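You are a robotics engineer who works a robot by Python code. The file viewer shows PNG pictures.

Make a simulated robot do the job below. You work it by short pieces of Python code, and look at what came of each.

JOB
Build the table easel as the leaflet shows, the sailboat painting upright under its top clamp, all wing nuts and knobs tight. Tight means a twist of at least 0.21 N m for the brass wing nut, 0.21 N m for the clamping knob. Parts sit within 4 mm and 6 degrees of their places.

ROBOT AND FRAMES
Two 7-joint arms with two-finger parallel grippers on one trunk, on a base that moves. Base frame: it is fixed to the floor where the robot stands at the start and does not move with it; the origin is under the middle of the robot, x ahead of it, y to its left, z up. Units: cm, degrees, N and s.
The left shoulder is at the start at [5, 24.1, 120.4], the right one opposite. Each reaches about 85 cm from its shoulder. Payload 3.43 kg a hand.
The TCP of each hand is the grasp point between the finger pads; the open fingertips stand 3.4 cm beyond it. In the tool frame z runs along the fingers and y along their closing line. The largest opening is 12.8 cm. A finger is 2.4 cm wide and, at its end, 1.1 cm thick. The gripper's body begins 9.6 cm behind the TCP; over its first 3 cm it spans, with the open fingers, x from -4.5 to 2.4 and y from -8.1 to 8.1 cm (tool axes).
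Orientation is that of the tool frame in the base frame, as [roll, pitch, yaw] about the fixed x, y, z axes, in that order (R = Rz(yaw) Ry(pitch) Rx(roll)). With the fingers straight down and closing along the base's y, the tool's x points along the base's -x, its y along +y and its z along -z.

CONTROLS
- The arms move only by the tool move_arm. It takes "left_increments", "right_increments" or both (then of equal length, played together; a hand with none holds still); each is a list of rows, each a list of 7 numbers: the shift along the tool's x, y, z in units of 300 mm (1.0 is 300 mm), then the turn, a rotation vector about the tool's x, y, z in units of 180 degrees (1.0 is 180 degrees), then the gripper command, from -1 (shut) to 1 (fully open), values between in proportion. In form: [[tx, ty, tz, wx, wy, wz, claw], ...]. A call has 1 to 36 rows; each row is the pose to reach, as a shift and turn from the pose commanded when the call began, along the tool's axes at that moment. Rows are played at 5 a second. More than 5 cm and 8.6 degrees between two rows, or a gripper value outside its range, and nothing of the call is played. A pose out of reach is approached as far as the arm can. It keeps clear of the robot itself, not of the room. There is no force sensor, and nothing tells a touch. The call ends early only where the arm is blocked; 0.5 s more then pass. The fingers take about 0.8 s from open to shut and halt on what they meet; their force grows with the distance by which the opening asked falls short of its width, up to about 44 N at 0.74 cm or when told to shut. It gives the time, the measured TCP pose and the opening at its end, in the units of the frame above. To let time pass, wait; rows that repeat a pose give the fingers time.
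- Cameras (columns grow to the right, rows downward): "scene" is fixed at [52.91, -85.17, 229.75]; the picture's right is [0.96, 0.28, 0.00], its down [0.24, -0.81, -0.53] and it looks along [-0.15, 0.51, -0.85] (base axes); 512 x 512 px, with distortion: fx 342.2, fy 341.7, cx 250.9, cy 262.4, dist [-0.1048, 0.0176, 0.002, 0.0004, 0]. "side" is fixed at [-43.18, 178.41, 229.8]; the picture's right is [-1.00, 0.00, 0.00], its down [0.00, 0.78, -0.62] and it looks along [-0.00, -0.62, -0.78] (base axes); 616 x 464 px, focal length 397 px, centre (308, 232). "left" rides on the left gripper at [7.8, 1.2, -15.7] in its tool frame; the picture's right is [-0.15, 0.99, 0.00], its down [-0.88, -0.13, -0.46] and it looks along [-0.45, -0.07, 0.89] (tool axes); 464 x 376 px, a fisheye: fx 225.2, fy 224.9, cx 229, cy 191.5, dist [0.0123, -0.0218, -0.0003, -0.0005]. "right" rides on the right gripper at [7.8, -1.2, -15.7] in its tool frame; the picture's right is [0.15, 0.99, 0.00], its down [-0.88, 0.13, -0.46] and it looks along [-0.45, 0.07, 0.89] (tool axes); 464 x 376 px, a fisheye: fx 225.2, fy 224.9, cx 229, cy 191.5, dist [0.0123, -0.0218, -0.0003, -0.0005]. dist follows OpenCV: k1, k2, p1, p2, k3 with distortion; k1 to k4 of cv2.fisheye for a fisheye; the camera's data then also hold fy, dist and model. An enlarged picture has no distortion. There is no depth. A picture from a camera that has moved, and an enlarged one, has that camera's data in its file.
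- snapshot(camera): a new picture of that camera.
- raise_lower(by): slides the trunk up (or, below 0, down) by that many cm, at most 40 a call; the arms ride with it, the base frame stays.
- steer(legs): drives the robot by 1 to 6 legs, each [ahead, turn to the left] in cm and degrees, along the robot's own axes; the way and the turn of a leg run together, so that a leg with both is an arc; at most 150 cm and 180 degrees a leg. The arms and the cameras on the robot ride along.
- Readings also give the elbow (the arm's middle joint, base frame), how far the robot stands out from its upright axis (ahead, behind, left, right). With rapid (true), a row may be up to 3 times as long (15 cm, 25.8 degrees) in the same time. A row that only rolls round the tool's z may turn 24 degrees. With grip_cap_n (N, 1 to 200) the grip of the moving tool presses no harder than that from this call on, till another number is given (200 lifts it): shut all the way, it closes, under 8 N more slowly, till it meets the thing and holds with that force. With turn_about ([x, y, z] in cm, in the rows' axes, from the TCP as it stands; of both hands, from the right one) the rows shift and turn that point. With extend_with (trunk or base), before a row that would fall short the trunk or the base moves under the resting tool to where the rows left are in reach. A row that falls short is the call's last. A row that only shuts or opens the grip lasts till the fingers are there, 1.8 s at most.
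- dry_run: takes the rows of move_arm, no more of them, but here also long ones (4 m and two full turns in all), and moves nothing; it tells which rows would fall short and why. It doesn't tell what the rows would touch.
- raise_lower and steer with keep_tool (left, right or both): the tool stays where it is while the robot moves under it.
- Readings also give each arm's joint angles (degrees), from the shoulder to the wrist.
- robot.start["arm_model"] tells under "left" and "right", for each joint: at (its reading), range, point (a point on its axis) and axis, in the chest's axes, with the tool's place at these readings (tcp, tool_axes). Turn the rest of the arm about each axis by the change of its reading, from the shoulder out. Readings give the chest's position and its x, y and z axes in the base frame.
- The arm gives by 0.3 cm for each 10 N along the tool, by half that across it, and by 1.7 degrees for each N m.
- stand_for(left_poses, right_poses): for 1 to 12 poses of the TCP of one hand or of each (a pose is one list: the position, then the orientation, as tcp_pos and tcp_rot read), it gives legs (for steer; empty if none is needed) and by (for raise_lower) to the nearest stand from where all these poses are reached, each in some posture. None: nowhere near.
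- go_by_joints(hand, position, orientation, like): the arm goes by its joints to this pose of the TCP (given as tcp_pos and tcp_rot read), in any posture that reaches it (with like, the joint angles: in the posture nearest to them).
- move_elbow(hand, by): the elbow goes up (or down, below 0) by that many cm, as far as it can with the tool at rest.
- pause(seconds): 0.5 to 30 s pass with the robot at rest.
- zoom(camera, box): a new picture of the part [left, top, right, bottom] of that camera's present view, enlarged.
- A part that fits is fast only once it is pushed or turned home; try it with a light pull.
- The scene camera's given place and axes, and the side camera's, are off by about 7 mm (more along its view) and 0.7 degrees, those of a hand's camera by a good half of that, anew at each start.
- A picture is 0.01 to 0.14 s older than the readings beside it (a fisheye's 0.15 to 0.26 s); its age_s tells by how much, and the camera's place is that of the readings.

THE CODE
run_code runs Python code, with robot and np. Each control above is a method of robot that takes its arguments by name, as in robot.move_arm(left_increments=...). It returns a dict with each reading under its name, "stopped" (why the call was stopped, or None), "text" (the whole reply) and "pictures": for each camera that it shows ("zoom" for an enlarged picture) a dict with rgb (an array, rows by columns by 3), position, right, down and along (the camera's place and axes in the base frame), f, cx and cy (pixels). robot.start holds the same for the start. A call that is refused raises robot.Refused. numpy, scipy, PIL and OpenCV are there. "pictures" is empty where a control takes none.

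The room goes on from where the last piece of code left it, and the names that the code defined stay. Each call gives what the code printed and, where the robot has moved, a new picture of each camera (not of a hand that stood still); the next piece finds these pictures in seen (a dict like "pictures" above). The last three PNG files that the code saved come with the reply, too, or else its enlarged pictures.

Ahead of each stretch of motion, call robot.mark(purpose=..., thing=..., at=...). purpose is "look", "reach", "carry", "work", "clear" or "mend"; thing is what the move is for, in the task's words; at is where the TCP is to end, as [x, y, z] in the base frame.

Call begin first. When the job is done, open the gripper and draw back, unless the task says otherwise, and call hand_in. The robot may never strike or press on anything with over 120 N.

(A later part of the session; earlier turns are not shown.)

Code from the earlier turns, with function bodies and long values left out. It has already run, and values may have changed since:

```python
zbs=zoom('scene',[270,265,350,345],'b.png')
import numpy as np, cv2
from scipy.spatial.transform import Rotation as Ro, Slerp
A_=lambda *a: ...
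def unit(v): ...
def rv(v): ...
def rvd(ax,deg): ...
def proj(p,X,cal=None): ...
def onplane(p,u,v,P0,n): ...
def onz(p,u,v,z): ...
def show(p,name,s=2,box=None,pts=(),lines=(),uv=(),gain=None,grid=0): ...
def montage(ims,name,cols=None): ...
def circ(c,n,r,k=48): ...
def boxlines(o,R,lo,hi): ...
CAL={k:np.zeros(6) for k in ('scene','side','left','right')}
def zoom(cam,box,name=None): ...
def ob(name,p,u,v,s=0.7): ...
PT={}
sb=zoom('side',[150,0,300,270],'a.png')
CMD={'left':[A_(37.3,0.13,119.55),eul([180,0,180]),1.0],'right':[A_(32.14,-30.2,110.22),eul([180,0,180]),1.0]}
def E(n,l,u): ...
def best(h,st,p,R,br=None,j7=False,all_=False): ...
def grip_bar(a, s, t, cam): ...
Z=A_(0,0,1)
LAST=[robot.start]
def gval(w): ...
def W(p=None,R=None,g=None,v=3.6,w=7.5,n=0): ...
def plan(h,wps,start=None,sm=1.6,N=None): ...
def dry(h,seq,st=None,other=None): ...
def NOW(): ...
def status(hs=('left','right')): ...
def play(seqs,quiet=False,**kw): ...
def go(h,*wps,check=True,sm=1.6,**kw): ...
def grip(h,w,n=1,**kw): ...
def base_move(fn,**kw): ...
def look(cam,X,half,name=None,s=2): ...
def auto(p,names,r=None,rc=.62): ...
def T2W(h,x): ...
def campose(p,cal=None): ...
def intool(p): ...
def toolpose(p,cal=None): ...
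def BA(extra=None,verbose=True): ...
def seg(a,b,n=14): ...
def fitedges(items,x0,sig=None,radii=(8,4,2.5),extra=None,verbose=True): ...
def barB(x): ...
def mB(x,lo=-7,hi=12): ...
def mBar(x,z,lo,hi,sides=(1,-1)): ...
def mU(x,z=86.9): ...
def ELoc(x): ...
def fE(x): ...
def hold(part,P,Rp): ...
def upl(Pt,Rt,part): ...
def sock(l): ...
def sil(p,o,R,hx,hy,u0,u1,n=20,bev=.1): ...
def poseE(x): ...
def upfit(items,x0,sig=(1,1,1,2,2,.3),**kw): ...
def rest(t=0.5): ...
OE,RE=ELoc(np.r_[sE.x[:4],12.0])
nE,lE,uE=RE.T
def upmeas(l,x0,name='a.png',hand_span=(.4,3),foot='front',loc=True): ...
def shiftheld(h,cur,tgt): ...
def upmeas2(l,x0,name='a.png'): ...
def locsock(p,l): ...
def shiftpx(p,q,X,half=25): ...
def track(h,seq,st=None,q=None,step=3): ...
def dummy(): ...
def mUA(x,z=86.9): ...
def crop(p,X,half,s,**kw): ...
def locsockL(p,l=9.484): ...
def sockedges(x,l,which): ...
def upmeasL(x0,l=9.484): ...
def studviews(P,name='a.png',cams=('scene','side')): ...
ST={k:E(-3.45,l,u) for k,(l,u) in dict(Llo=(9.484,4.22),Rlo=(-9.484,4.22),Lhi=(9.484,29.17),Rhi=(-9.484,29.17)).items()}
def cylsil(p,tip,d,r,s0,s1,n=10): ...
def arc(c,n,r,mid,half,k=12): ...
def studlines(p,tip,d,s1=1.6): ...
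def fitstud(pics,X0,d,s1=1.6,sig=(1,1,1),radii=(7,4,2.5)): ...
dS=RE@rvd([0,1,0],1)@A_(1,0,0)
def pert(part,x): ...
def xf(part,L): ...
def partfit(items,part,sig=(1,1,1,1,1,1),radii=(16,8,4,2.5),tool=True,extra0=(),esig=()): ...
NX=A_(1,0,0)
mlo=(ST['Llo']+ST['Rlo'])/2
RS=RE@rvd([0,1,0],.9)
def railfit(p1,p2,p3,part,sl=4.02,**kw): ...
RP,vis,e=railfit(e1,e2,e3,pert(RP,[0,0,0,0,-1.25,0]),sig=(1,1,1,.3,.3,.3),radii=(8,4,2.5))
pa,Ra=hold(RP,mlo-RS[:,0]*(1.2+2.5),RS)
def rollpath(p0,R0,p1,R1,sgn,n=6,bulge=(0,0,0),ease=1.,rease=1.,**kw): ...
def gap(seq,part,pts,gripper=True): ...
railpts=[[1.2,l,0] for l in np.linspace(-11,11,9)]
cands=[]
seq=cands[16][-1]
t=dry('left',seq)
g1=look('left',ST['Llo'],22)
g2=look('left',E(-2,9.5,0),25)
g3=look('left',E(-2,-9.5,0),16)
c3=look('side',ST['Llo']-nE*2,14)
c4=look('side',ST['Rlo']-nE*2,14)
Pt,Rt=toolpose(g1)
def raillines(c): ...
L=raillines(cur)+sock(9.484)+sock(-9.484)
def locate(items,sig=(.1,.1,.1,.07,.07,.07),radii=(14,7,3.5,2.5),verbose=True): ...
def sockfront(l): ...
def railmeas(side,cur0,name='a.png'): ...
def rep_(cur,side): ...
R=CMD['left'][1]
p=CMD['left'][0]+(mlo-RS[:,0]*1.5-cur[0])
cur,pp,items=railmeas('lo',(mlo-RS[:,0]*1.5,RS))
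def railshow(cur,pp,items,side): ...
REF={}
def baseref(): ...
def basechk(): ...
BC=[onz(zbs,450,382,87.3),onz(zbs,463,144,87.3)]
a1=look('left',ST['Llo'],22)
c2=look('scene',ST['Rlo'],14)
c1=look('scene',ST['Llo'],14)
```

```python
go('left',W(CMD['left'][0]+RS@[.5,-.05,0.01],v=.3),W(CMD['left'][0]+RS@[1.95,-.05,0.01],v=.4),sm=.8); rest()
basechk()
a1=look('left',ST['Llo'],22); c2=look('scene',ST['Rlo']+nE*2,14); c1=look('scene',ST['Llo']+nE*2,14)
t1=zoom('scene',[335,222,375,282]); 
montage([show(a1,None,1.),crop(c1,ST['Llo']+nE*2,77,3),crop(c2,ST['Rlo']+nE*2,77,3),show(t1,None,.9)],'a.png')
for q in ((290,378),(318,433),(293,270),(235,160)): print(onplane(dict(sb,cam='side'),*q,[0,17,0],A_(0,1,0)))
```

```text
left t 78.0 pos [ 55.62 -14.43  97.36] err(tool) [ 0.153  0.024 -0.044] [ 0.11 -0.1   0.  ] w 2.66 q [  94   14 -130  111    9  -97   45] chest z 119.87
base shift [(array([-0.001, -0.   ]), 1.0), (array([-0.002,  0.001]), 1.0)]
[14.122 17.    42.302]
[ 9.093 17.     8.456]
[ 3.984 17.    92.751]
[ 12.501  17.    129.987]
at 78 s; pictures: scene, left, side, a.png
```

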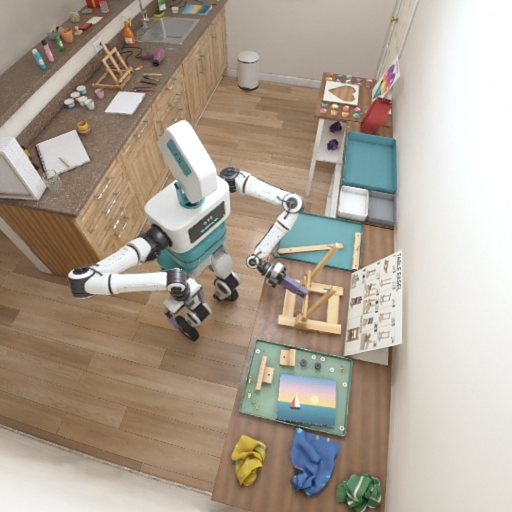

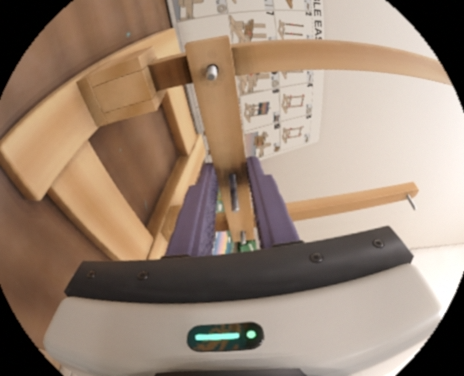

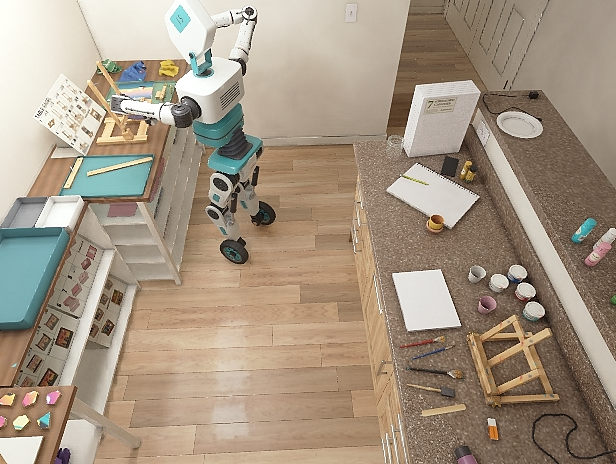

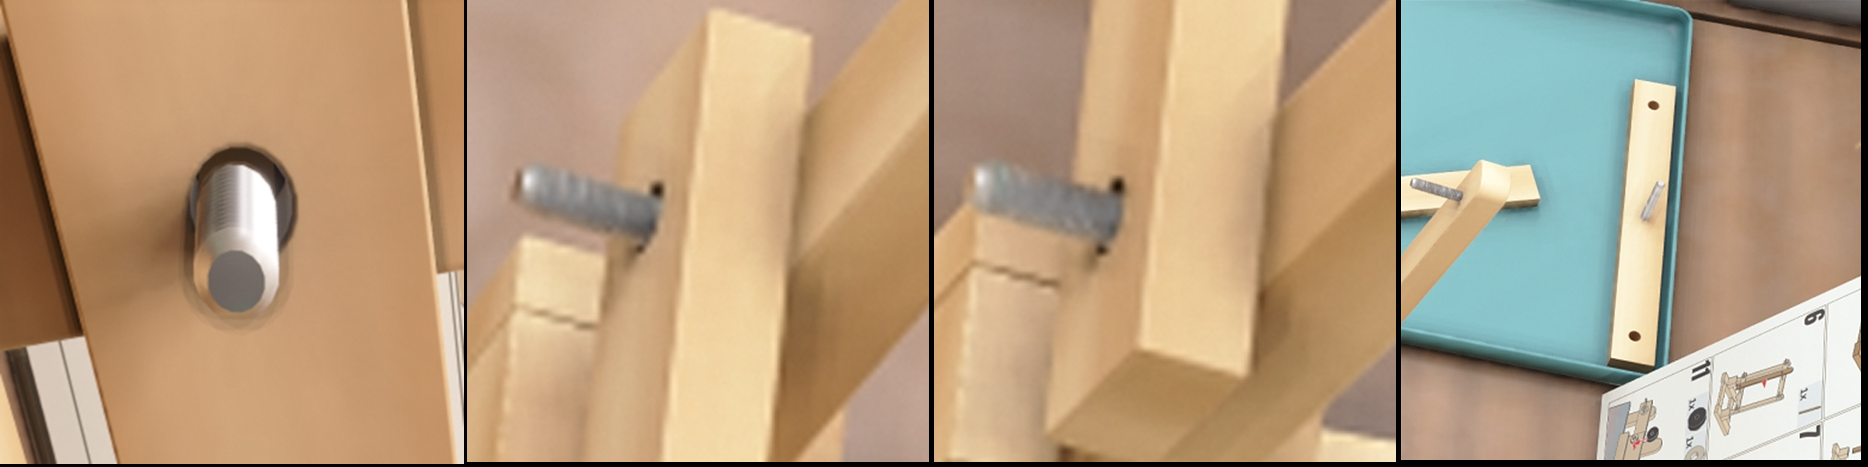

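```python
def after(st,legs):
    x,y,h,z=st
    for d,t in legs:
        c=d*(np.sinc(t/360)); x+=c*np.cos(np.radians(h+t/2)); y+=c*np.sin(np.radians(h+t/2)); h+=t
    return (x,y,h,z)
def ride(st0,st1,p,R):
    C=rvd(Z,st1[2]-st0[2]); return C@(A_(p)-[st0[0],st0[1],0])+[st1[0],st1[1],0],C@R
a2=unit((PT['r2l']-PT['r2r'])*[1,1,0]); Rr=grip_bar(a2,Z,20,1); c2_=(PT['r2l']+PT['r2r'])/2; tipR=A_(c2_[0],c2_[1],85.82); gR=tipR-3.4*Rr[:,2]
legs=[[8.5,-5]]; st0=NOW(); st1=after(st0,legs); print(st1)
ph,Rh=ride(st1,st0,gR+[-1.5,0,7],Rr); print(ph)
robot.mark(purpose='clear',thing='cross rail',at=[float(v) for v in CMD['left'][0]-nE*6])
go('left',W(CMD['left'][0]+nE*.08,n=1),W(g=gval(4.2),n=1),W(n=2),sm=.3)
p=CMD['left'][0]; R0=CMD['left'][1]; p1=p-nE*6.5
best_=None
for ease in (.3,.5):
  for bx in (-2,-4,-6):
    sq=plan('left',[W(p1,v=2.2)]+rollpath(p1,R0,ph,Rh,0,n=8,ease=ease,bulge=(bx-3,3,5)),sm=2.2); T=track('left',sq)
    g_=gap(sq[6:],None,None); print(ease,bx,len(sq),g_,T[:,3].max().round(),T[:,5].min().round(),T[:,7].max().round(1),T[-1].round())
    if T[:,3].max()<140 and g_[0]<-4.5 and best_ is None: best_=sq
dummy()
```

```text
(np.float64(7.333458021501301), np.float64(-3.9899037669918784), -30.2, 119.87)
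[67.904 32.765 96.015]
left t 79.5 pos [ 55.78 -14.5   97.42] err(tool) [0.094 0.115 0.038] [ 0.11 -0.1   0.  ] w 4.16 q [  94   14 -130  111    9  -97   45] chest z 119.87
0.3 -2 24 (np.float64(-5.6), 4, array([-5.6, 11.3,  6.7])) 133.0 -105.0 0.0 [ 110.   71. -126.   53.  126.  -77.  -83.    0.]
0.3 -4 24 (np.float64(-6.8), 4, array([-6.8, 11.9,  6.5])) 135.0 -105.0 0.0 [ 109.   71. -126.   53.  126.  -77.  -83.    0.]
0.3 -6 24 (np.float64(-7.5), 0, array([-7.5,  3.4,  6.3])) 138.0 -106.0 0.0 [ 109.   71. -125.   53.  125.  -77.  -83.    0.]
0.5 -2 22 (np.float64(-5.6), 2, array([-5.6, 11. ,  7.5])) 140.0 -105.0 0.0 [ 113.   70. -131.   53.  129.  -76.  -84.    0.]
0.5 -4 22 (np.float64(-6.7), 2, array([-6.7, 11.6,  7.3])) 143.0 -106.0 0.0 [ 112.   70. -131.   53.  128.  -76.  -84.    0.]
0.5 -6 23 (np.float64(-7.7), 0, array([-7.7,  5.2,  6.7])) 143.0 -106.0 1.9 [ 112.   70. -130.   53.  128.  -76.  -83.    0.]
at 80 s; pictures: scene, left, side, a.png
```

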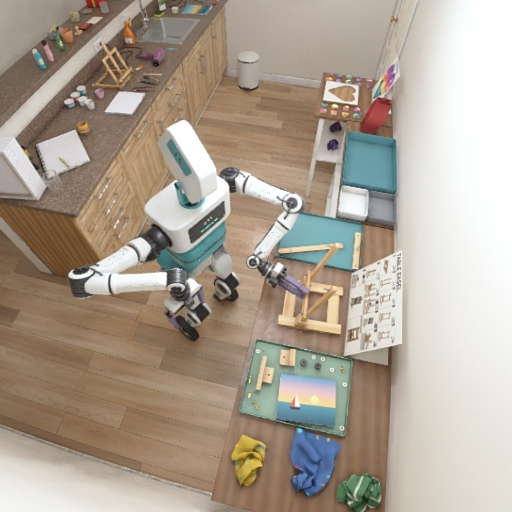

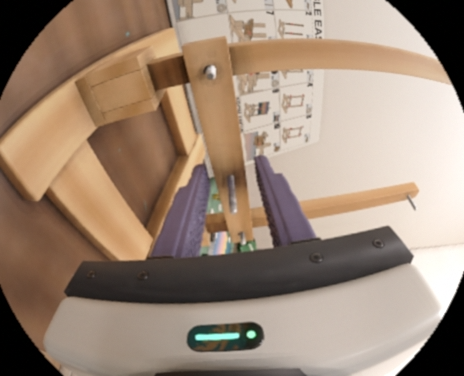

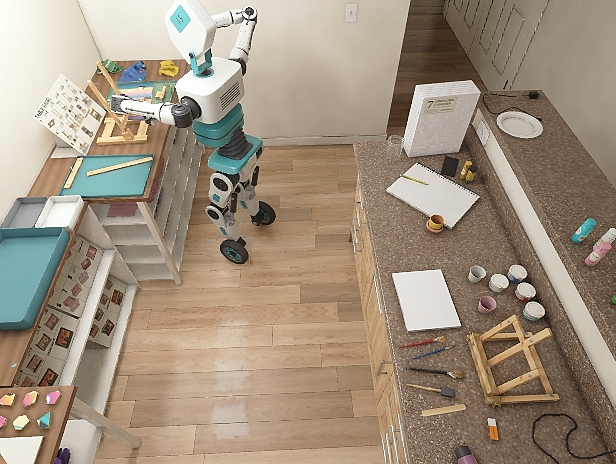

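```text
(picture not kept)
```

```python
p1=p-nE*7.2
seq=plan('left',[W(p1,v=2.2)]+rollpath(p1,R0,ph,Rh,0,n=8,ease=.3,bulge=(-6.5,3,5)),sm=2.0); t=dry('left',seq); print(t); assert 'every row' in t
robot.mark(purpose='reach',thing='cross rail',at=[float(v) for v in gR])
play({'left':seq})
base_move(robot.steer,legs=legs); rest(); status()
d1=look('left',tipR+[0,0,1],45); d2=look('left',PT['r2l'],35); d3=look('left',PT['r2r'],22); d4=look('left',PT['mb'],22)
montage([show(p,None,1.,pts=[PT[k] for k in ('r2l','r2r','r2s','mb')]) for p in (d1,d2,d3,d4)],'a.png')
print(toolpose(d1)[0],CMD['left'][0])
```

```text
every row is in reach
left t 84.8 pos [68.18 32.62 95.95] err(tool) [-0.146  0.256  0.122] [ 0.13 -0.1   0.09] w 4.16 q [ 107   71 -121   52  124  -78  -82] chest z 119.92
None [7.36, -3.83, -30.1] [7.5, -3.85, 119.96] [52.6, 28.0, 72.7, 58.2]
left t 86.7 pos [78.19 22.89 96.12] err(tool) [-0.005  0.01  -0.041] [ 0.1  0.  -0. ] w 4.16 q [ 107   72 -121   53  123  -78  -82] chest z 119.96
right t 86.7 pos [ 20.05 -46.09 110.26] err(tool) [ 0.027  0.007 -0.04 ] [0. 0. 0.] w 12.78 q [ -14  118   32  126  -58   86 -133] chest z 119.96
[78.27  22.81  96.239] [78.18 22.88 96.08]
at 87 s; pictures: scene, right, left, side, a.png
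```

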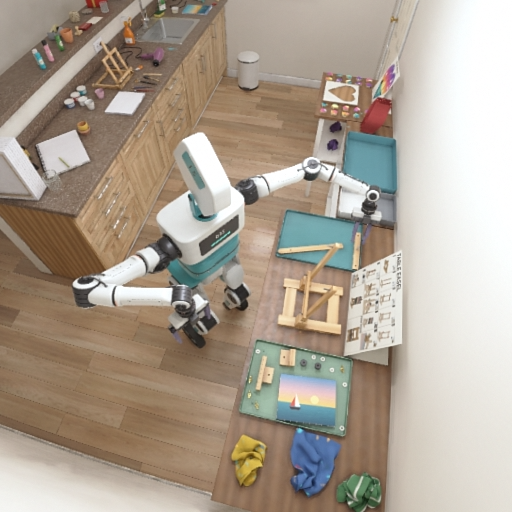

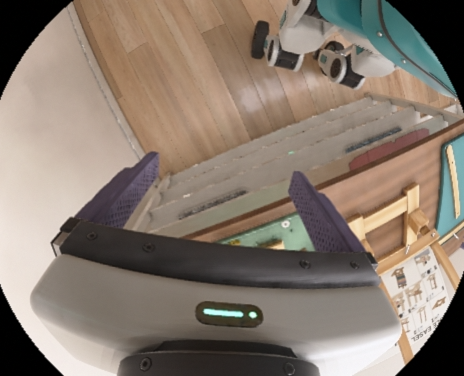

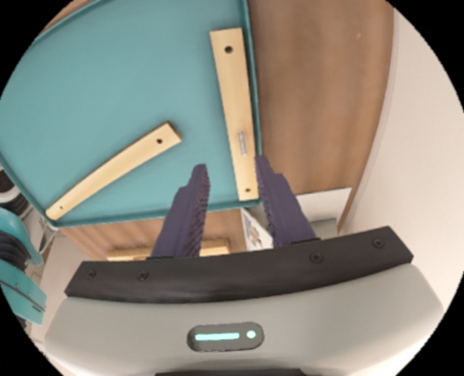

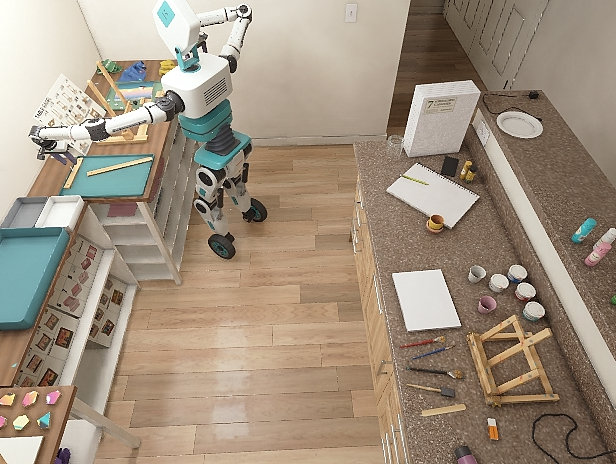

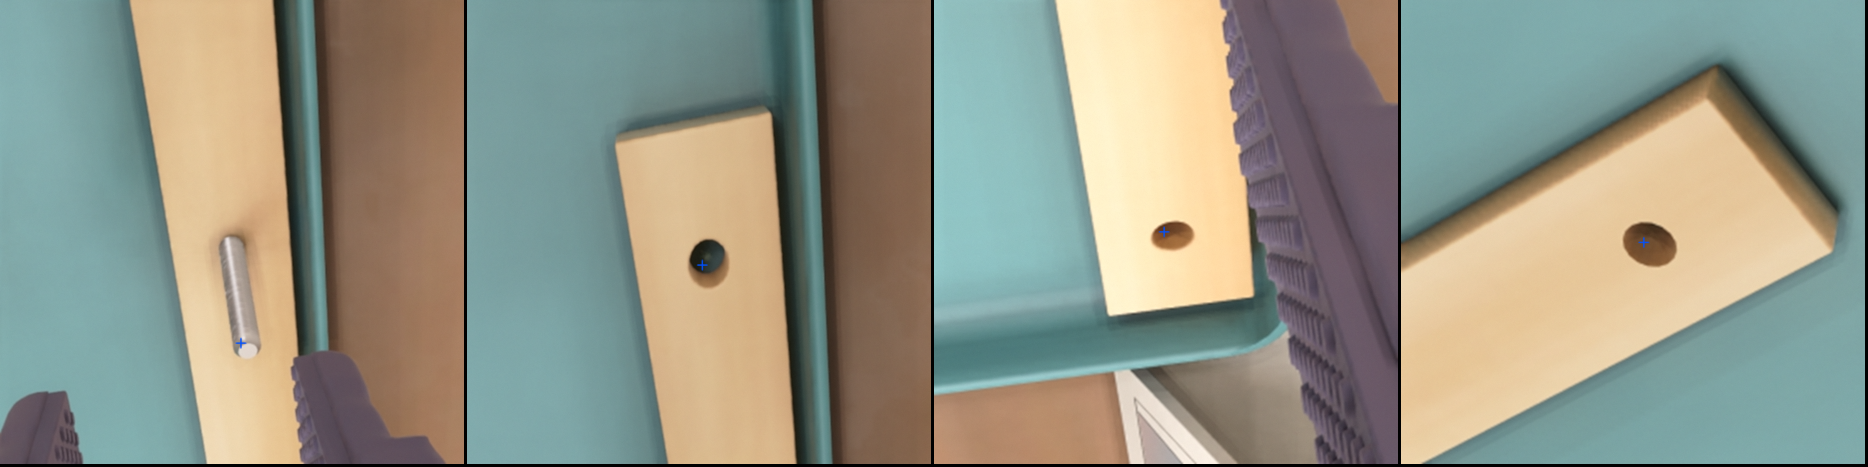

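```python
auto(d2,['r2l'],rc=.6); auto(d3,['r2r'],rc=.6); auto(d4,['mb'],rc=.7); ob('r2s',d1,248,351,.8); s=BA(verbose=False); print(CAL[d1['_k']],PT['r2s'],PT['r2l'])
Pt,Rt=toolpose(d1); print(Pt,np.degrees(Ro.from_matrix(CMD['left'][1].T@Rt).as_rotvec())); CMD['left'][0]=Pt.copy()
b2=np.cross(a2,Z); print(b2)
pA=gR-b2*1.55+[0,0,1.35]; pB=pA-b2*2.15
robot.mark(purpose='work',thing='cross rail',at=[float(v) for v in pB])
go('left',W(pA+[0,0,2.5],Rr,v=1.4),W(pA,v=.9),W(n=.8),W(pB,v=.6),sm=1.2); rest()
d1=look('left',tipR-b2*1.9+[0,0,1],45); d2=look('left',PT['r2l']-b2*1.9,35); d3=look('left',PT['r2r']-b2*1.9,22); t1=zoom('scene',[335,222,375,282])
montage([show(p,None,464/p['rgb'].shape[0],pts=[PT[k]-b2*1.9 for k in ('r2l','r2r','r2s')]) for p in (d1,d2,d3,t1)],'a.png')
```

```text
r2l 5.7 -4.0; 
r2r 8.6 3.7; 
mb 6.0 2.0; 
[-0.094 -0.025 -0.088  0.     0.    -0.   ] [79.615 21.503 90.511] [79.209 31.089 86.58 ]
[78.167 22.789 96.147] [ 0.162 -0.051 -0.02 ]
[ 0.999  0.04  -0.   ]
left t 89.1 pos [75.82 22.64 90.34] err(tool) [ 0.04  -0.009  0.012] [-0.13  0.1  -0.1 ] w 4.17 q [ 100   76 -120   61  122  -69  -81] chest z 119.96
at 90 s; pictures: scene, left, side, a.png
```

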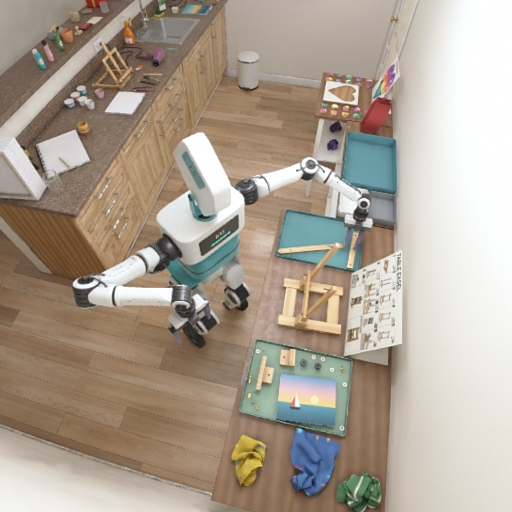

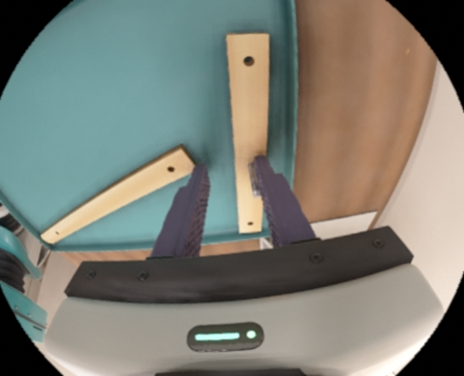

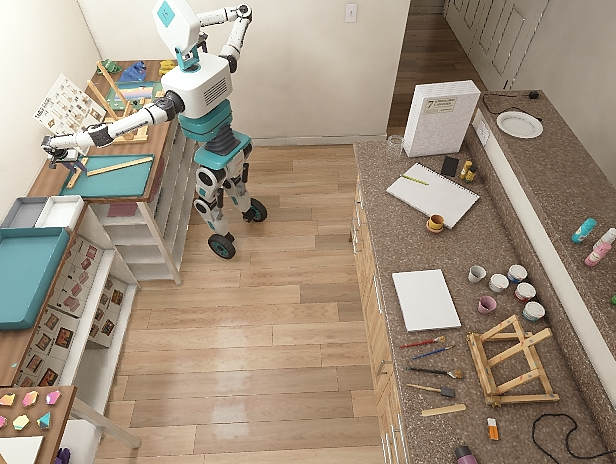

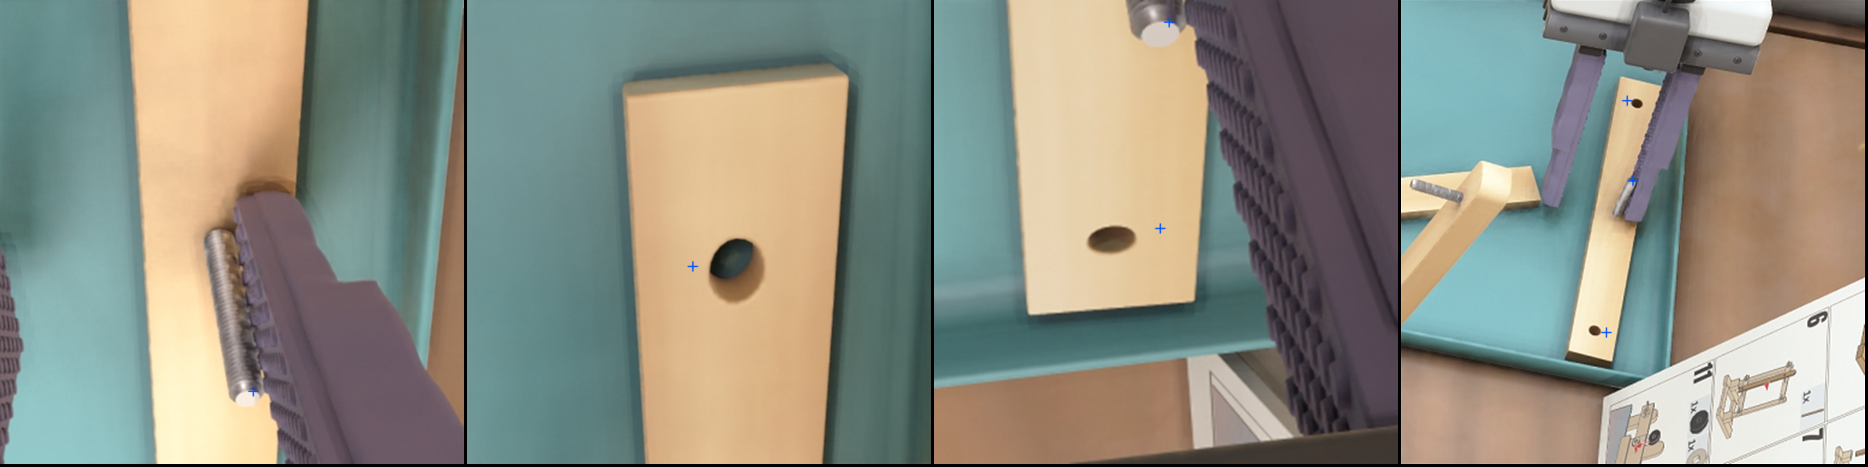

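```python
ha=onz(d2,738-467,271,86.5); hb=onz(d3,1112-934,240,86.5); print(ha,hb,np.linalg.norm(ha-hb))
ar=unit((ha-hb)*[1,1,0]); Rr=grip_bar(ar,Z,20,1); tipR=(ha+hb)/2*[1,1,0]+[0,0,85.82]; gR=tipR-3.4*Rr[:,2]
CMD['left'][0]=toolpose(d1)[0]; print(CMD['left'][0],gR)
robot.mark(purpose='reach',thing='cross rail',at=[float(v) for v in gR])
go('left',W(gR+[0,0,1.5],Rr,v=.7),W(n=.6),W(gR,v=.7),sm=1.0)
grip('left',0); rest()
e1=look('left',ha,22); e2=look('left',hb,18); e3=look('left',tipR+[0,0,3],30)
RP1=RP
montage([show(intool(p),None,1.,lines=xf(RP,[circ([0,l,0],NX,.385) for l in(9.49,-9.49)]+[circ([-4.03,0,0],NX,.2)])) for p in (e1,e2,e3)],'a.png')
```

```text
[77.947 30.865 86.5  ] [77.31  11.712 86.5  ] 19.16397613777965
[75.747 22.483 90.445] [77.667 22.451 89.015]
left t 91.5 pos [77.73 22.49 89.03] err(tool) [ 0.034  0.061 -0.028] [ 0.03 -0.4   0.09] w 4.16 q [  93   68 -119   49  130  -71  -92] chest z 120.21
left t 92.5 pos [77.69 22.66 88.94] err(tool) [ 0.223  0.016 -0.001] [ 0.33 -0.2   0.09] w 2.67 q [  93   68 -119   48  130  -71  -92] chest z 120.18
at 93 s; pictures: scene, left, side, a.png
```

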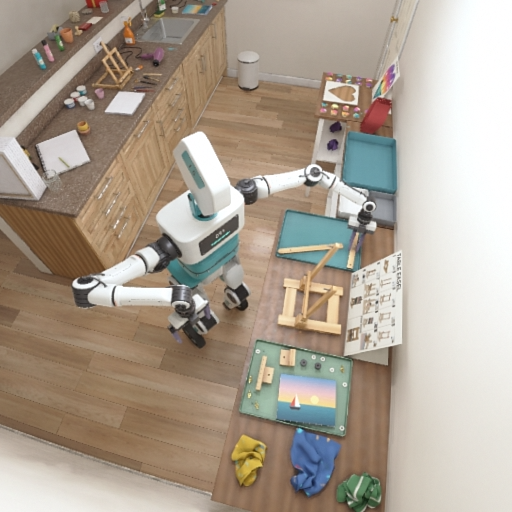

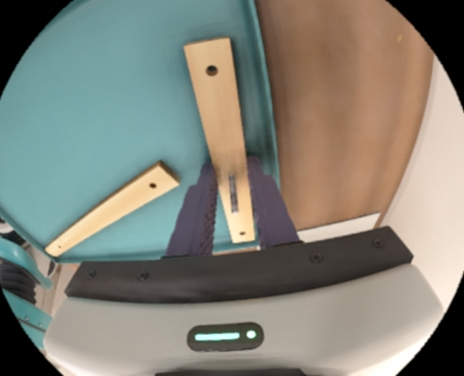

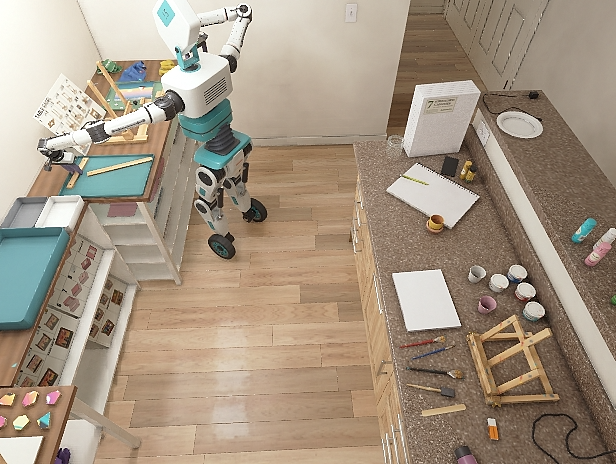

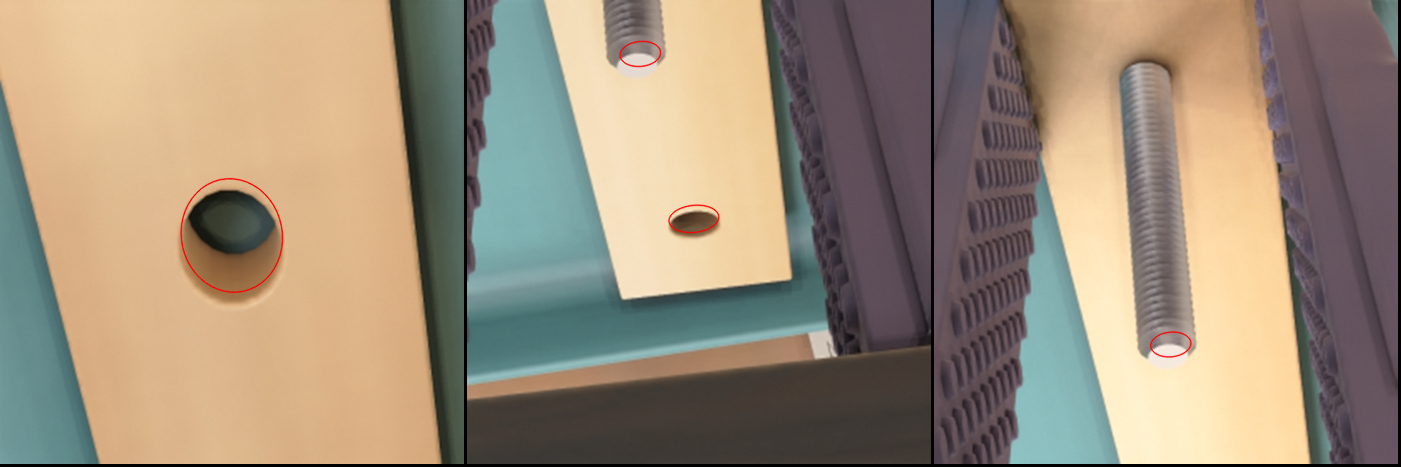

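```python
S2=(-3,-32,25,120.2); st0=NOW()
mhi=(ST['Lhi']+ST['Rhi'])/2
pa,Ra=hold(RP,mhi-RS[:,0]*(1.2+2.5),RS)
print('mount from S2',best('left',S2,pa,Ra,br=[0],j7=True))
Cs=rvd(Z,st0[2]); pc=Cs@A_(47,24,0)+[st0[0],st0[1],116]
Rmid=Slerp([0,1],Ro.from_matrix([CMD['left'][1],ride(S2,st0,pa,Ra)[1]]))(.35).as_matrix()
print(pc,Rmid[:,2])
# stay left of the easel while the base still faces it
pc=A_(56,24,114); p0=CMD['left'][0]
Rmid=Slerp([0,1],Ro.from_matrix([CMD['left'][1],ride(S2,st0,pa,Ra)[1]]))(.3).as_matrix()
seq=plan('left',[W(p0+[0,0,7],v=2.2),W(pc,Rmid)],sm=2.5); T=track('left',seq); print(T[-1].round(),gap(seq+seq[-1:]*3,RP,railpts),dry('left',seq))
def solvelegs(st,tg,first):
    s1=after(st,first); d=A_(s1[0]-tg[0],s1[1]-tg[1]); hd=np.degrees(np.arctan2(d[1],d[0]))
    return first+[[0,float(hd-s1[2])],[-float(np.linalg.norm(d)),0],[0,float(tg[2]-hd)]]
legs=solvelegs(st0,S2,[[-11,60]]); print(legs,after(st0,legs))
pe,Re=ride(st0,S2,pc,Rmid); print(pe)
sq2=plan('left',rollpath(pe,Re,pa-nE*4,Ra,0,n=4)+[W(pa,v=1.5)],[pe,Re,-1],sm=2.5); print(len(sq2),track('left',sq2,S2,T[-1][:7])[::3].round(),gap(sq2,RP,railpts))
for f in np.linspace(0,1,5):
    s_=after(st0,[[-11*f,60*f]]); print(ride(st0,s_,pc,Rmid)[0].round(),ride(st0,s_,A_(LAST[0]['right_elbow']),Rmid)[0].round(),ride(st0,s_,CMD['right'][0],Rmid)[0].round())
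dummy()
```

```text
mount from S2 (np.float64(33.0), np.float64(90.0), np.int64(0), array([ 97.,  23., -85.,  98.,  35., -40., -21.]))
[ 60.198  -6.697 116.   ] [ 0.261 -0.561 -0.786]
[ 135.  117.  -89.  113.  110. -107.  -70.    0.] (-99,) every row is in reach
[[-11, 60], [0, 60.10857602464774], [-28.12833363912005, 0], [0, -65.00857602464774]] (np.float64(-3.0000000000000004), np.float64(-32.0), 25.0, 120.18)
[  1.875  23.735 114.   ]
23 [[ 135.  116.  -89.  114.  111. -106.  -70.    0.]
 [ 137.  113.  -94.  124.  113.  -92.  -64.    0.]
 [ 137.  103. -101.  133.  109.  -72.  -57.    0.]
 [ 134.   86. -107.  136.   97.  -52.  -45.    0.]
 [ 129.   65. -109.  133.   73.  -38.  -24.    0.]
 [ 121.   45. -105.  123.   48.  -37.   -6.    0.]
 [ 113.   28. -101.  108.   33.  -37.   -2.    0.]
 [ 111.   22. -102.   99.   31.  -33.   -3.    0.]] (np.float64(-8.1), 19, array([ -8.1, -10.9,  29.3]))
[ 56.  24. 114.] [ -9. -53. 135.] [ 20. -46. 110.]
[ 45.  37. 114.] [  2. -55. 135.] [ 28. -40. 110.]
[ 30.  46. 114.] [ 12. -53. 135.] [ 34. -33. 110.]
[ 14.  51. 114.] [ 23. -49. 135.] [ 38. -24. 110.]
[ -3.  52. 114.] [ 31. -43. 135.] [ 40. -14. 110.]
at 93 s; pictures: scene, side, a.png
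```

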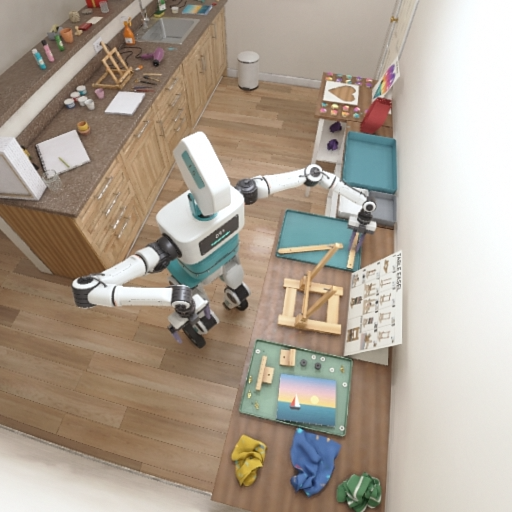

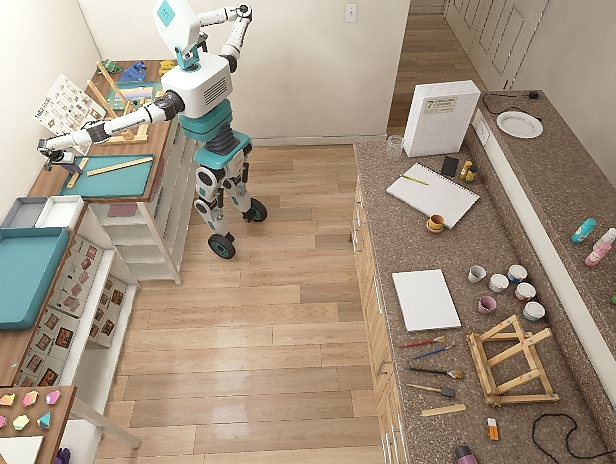

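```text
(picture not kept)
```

```python
robot.mark(purpose='carry',thing='cross rail',at=[float(v) for v in pa+nE*5])
play({'left':seq})
legs=solvelegs(NOW(),S2,[[-11,60]])
base_move(robot.steer,legs=[[round(a,1),round(b,1)] for a,b in legs]); rest(); status()
basechk()
v=studviews(list(ST.values()),'b.png')
e1=look('left',T2W('left',RP[0]+RP[1][:,1]*9.49),22); e2=look('left',T2W('left',RP[0]-RP[1][:,1]*9.49),18); e3=look('left',T2W('left',RP[0]-RP[1][:,0]*3),30)
RP,vis,e=railfit(e1,e2,e3,pert(RP1,[-.03,-.09,0,0,0,0]),sig=(1,1,1,.3,.3,.3),radii=(10,5,2.5)); print(RP)
montage([show(p,None,1.,lines=L) for p,L in vis],'a.png')
```

```text
left t 96.2 pos [ 56.13  24.31 113.91] err(tool) [ 0.342  0.02  -0.06 ] [0.28 0.01 0.02] w 2.67 q [ 127  117  -84  112  112 -104  -72] chest z 120.14
None [-2.86, -32.89, 24.0] [-2.81, -32.76, 120.2] [37.0, 28.0, 64.2, 58.2]
left t 106.9 pos [  2.83  23.34 113.98] err(tool) [-0.026  0.018  0.01 ] [-0.    0.09  0.04] w 2.67 q [ 127  117  -84  112  112 -104  -72] chest z 120.2
right t 106.9 pos [ 38.93 -47.23 110.29] err(tool) [ 0.025 -0.032  0.01 ] [0.  0.1 0.1] w 12.78 q [ -14  118   32  127  -59   86 -133] chest z 120.2
base shift [(array([0., 0.]), 1.0), (array([-0.002,  0.002]), 1.0)]
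fit [-0.049  0.028  0.005 -0.002 -0.647 -0.014  0.391  1.39   4.046] sd [0.022 0.011 0.002 0.009 0.059 0.094 0.001 0.003 0.019] n 171 / 179 mad 0.3
(array([-0.199,  0.006,  2.734]), array([[ 0.342,  0.94 , -0.   ],
       [ 0.004, -0.001,  1.   ],
       [ 0.94 , -0.342, -0.005]]))
at 107 s; pictures: scene, right, left, side, b.png, a.png
```

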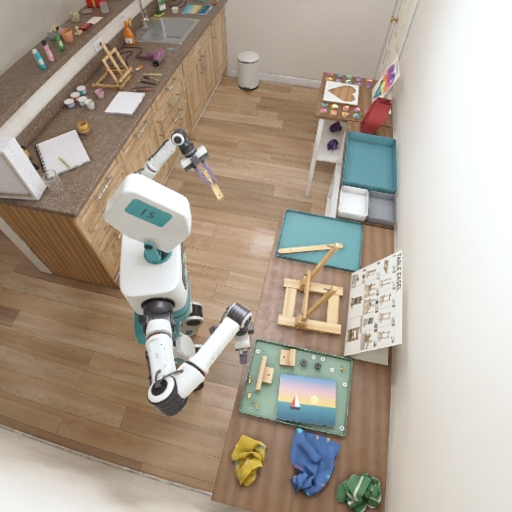

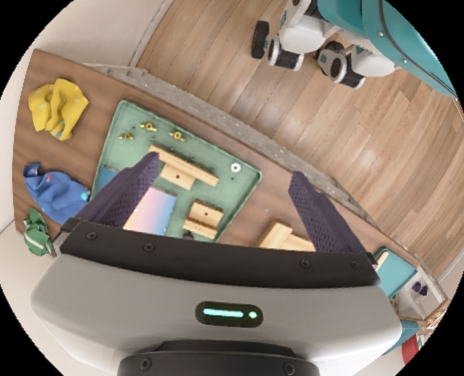

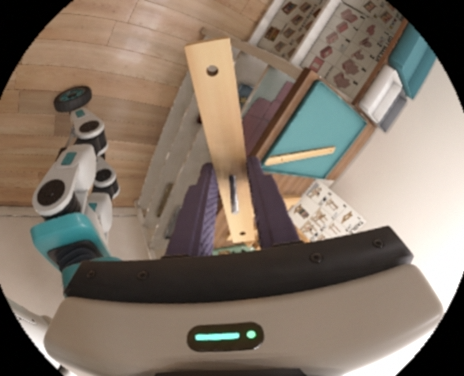

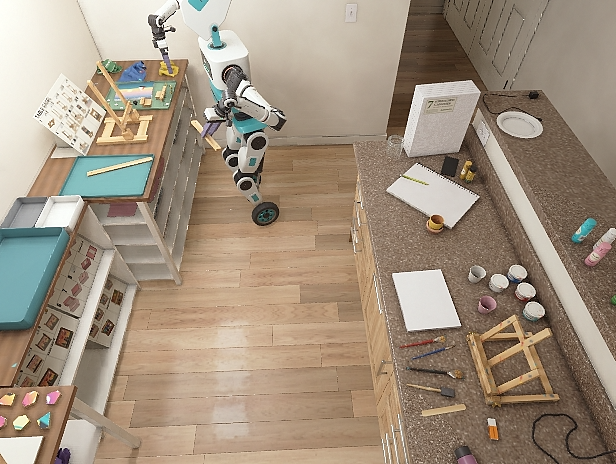

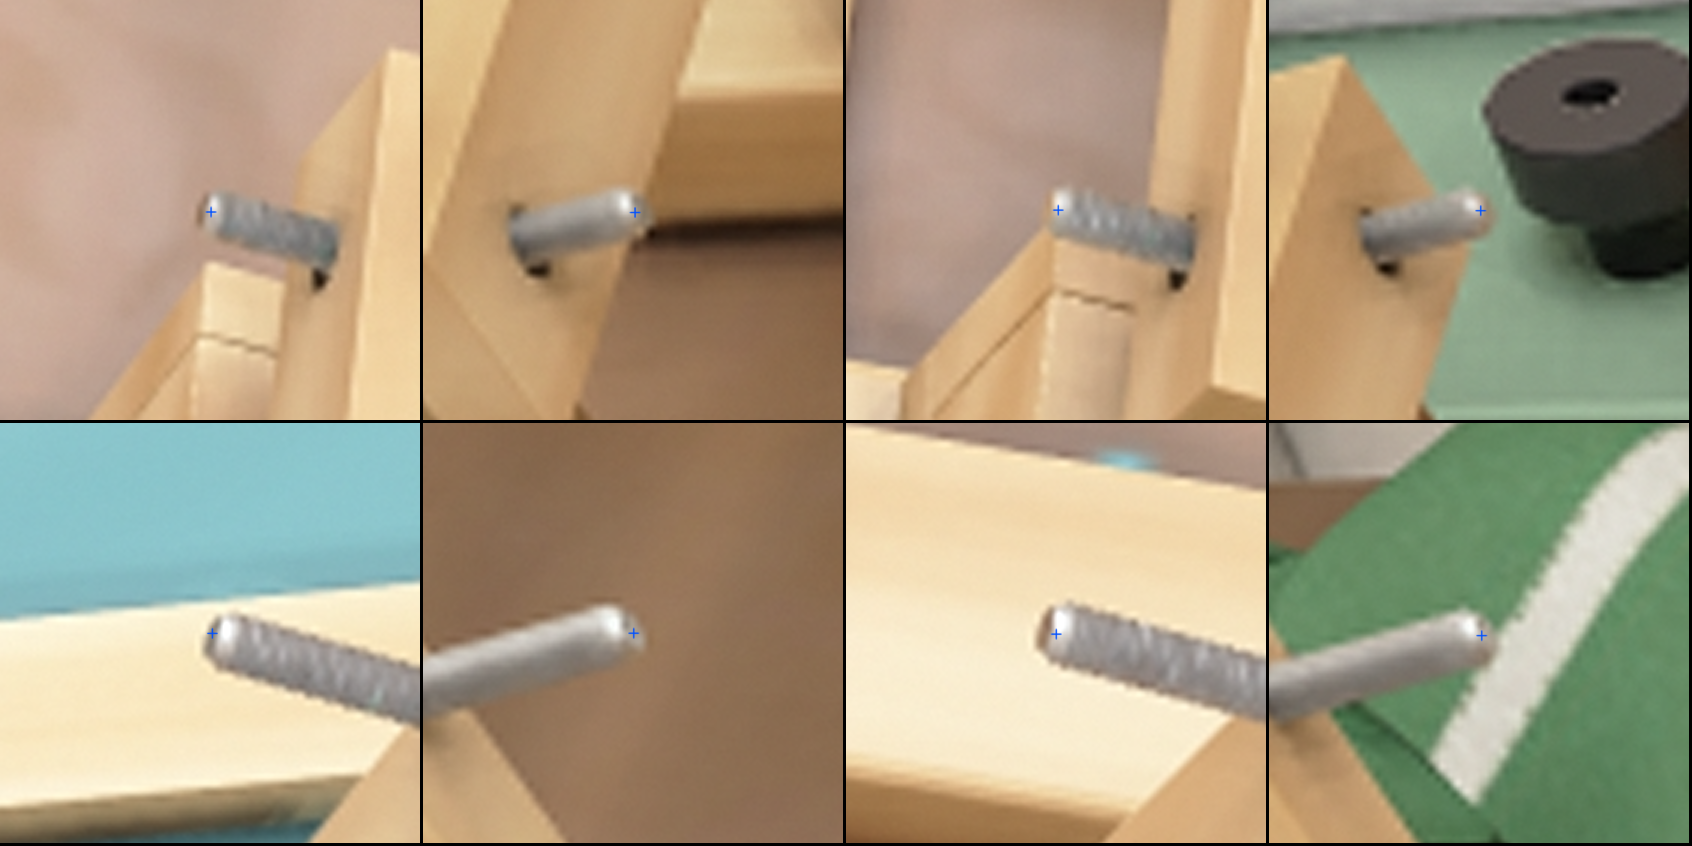

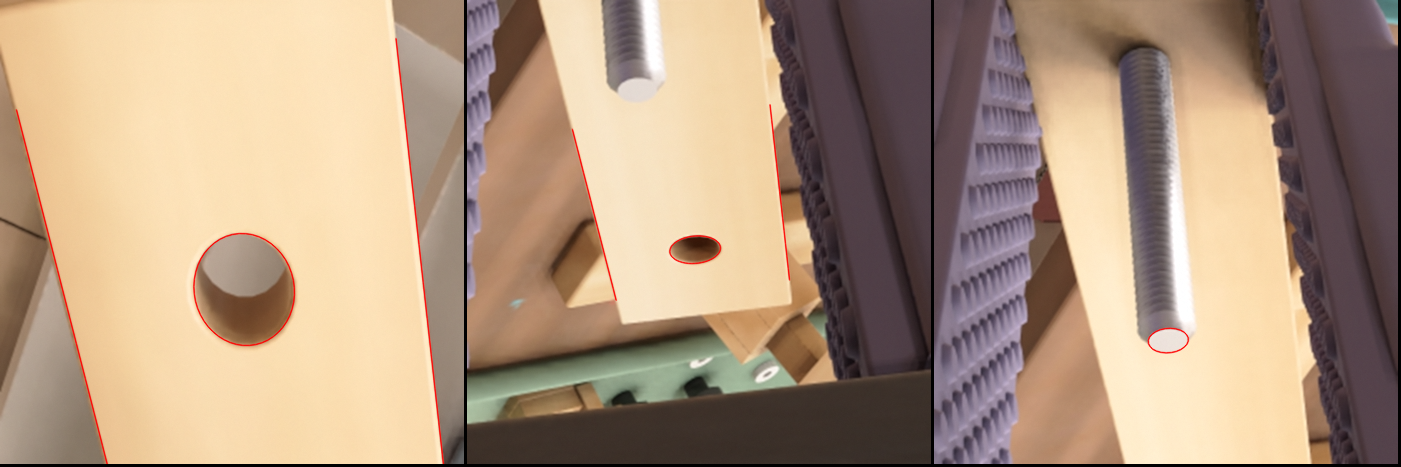

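```python
for i,k in enumerate(ST):
    ST[k]=fitstud(v[2*i:2*i+2],ST[k],dS,s1=1.1,radii=(4,2.5)); print(k,RE.T@(ST[k]-OE))
q1_=look('right',PT['w1'],22); q2_=look('right',PT['n2'],35); q3_=look('right',PT['lh'],45); q4_=look('right',PT['ch'],32)
montage([show(p,None,1.5,pts=list(PT.values())) for p in (q1_,q2_,q3_,q4_)],'b.png',2)
mhi=(ST['Lhi']+ST['Rhi'])/2; pa,Ra=hold(RP,mhi-RS[:,0]*(1.2+1.2),RS)
seq=plan('left',rollpath(CMD['left'][0],CMD['left'][1],pa-nE*5,Ra,0,n=4,bulge=(0,4,0))+[W(pa,v=1.5)],sm=2.5); t=dry('left',seq); print(len(seq),t,gap(seq,RP,railpts)); assert 'every row' in t
play({'left':seq}); rest()
def railmeas(side,cur0,name='a.png'):
    SL,SR=ST['L'+side],ST['R'+side]; hl=cur0[0]+cur0[1][:,1]*9.49; hr=cur0[0]-cur0[1][:,1]*9.49
    c1=look('scene',hl,14); c2=look('scene',hr,14); c3=look('side',hl,11); c4=look('side',hr,11)
    a1=look('left',hl,22); a2=look('left',hr,16)
    b=[look('left',ST[k+'lo'],12) for k in 'LR']; items=[(p,studlines(p,ST[k+'lo'],dS,1.1)) for p,k in zip(b,'LR')]
    s_=look('left',SL-uE*5,40); items.append((s_,sil(s_,SL+RS[:,0]*3.47,RS,.79,1.085,-9,-2.5)))
    locate(items)
    Pt,Rt=toolpose(a1); cur=(Pt+Rt@RP[0],Rt@RP[1])
    print('by hand cam',RS.T@(cur[0]-(SL+SR)/2),np.degrees(Ro.from_matrix(RS.T@cur[1]).as_rotvec()))
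    return cur,(c1,c2,c3,c4,a1,a2),items
cur,pp,items=railmeas('hi',(mhi-RS[:,0]*2.4,RS)); rep_(cur,'hi'); railshow(cur,pp,items,'hi')
```

```text
Llo [-3.239  9.497  4.419]
Rlo [-3.268 -9.487  4.433]
Lhi [-2.948  9.435 29.355]
Rhi [-2.862 -9.485 29.365]
24 every row is in reach (np.float64(-6.6), 20, array([-6.6, -5.5, 29.4]))
left t 112.1 pos [ 57.55 -14.3  122.33] err(tool) [-0.012 -0.23   0.136] [ 0.   -0.12  0.22] w 2.67 q [105  24 -96  96  34 -33 -12] chest z 120.19
fit [ 0.351 -0.065  0.325  0.257  0.866  0.184] sd [0.094 0.024 0.064 0.038 0.203 0.042] n 90 / 92 mad 0.27
by hand cam [-2.05  -0.135 -0.125] [0.355 0.692 0.199]
L hole back - stud tip [-0.839 -0.101 -0.075]
R hole back - stud tip [-0.86  -0.16  -0.204]
at 113 s; pictures: scene, left, side, b.png, a.png
```

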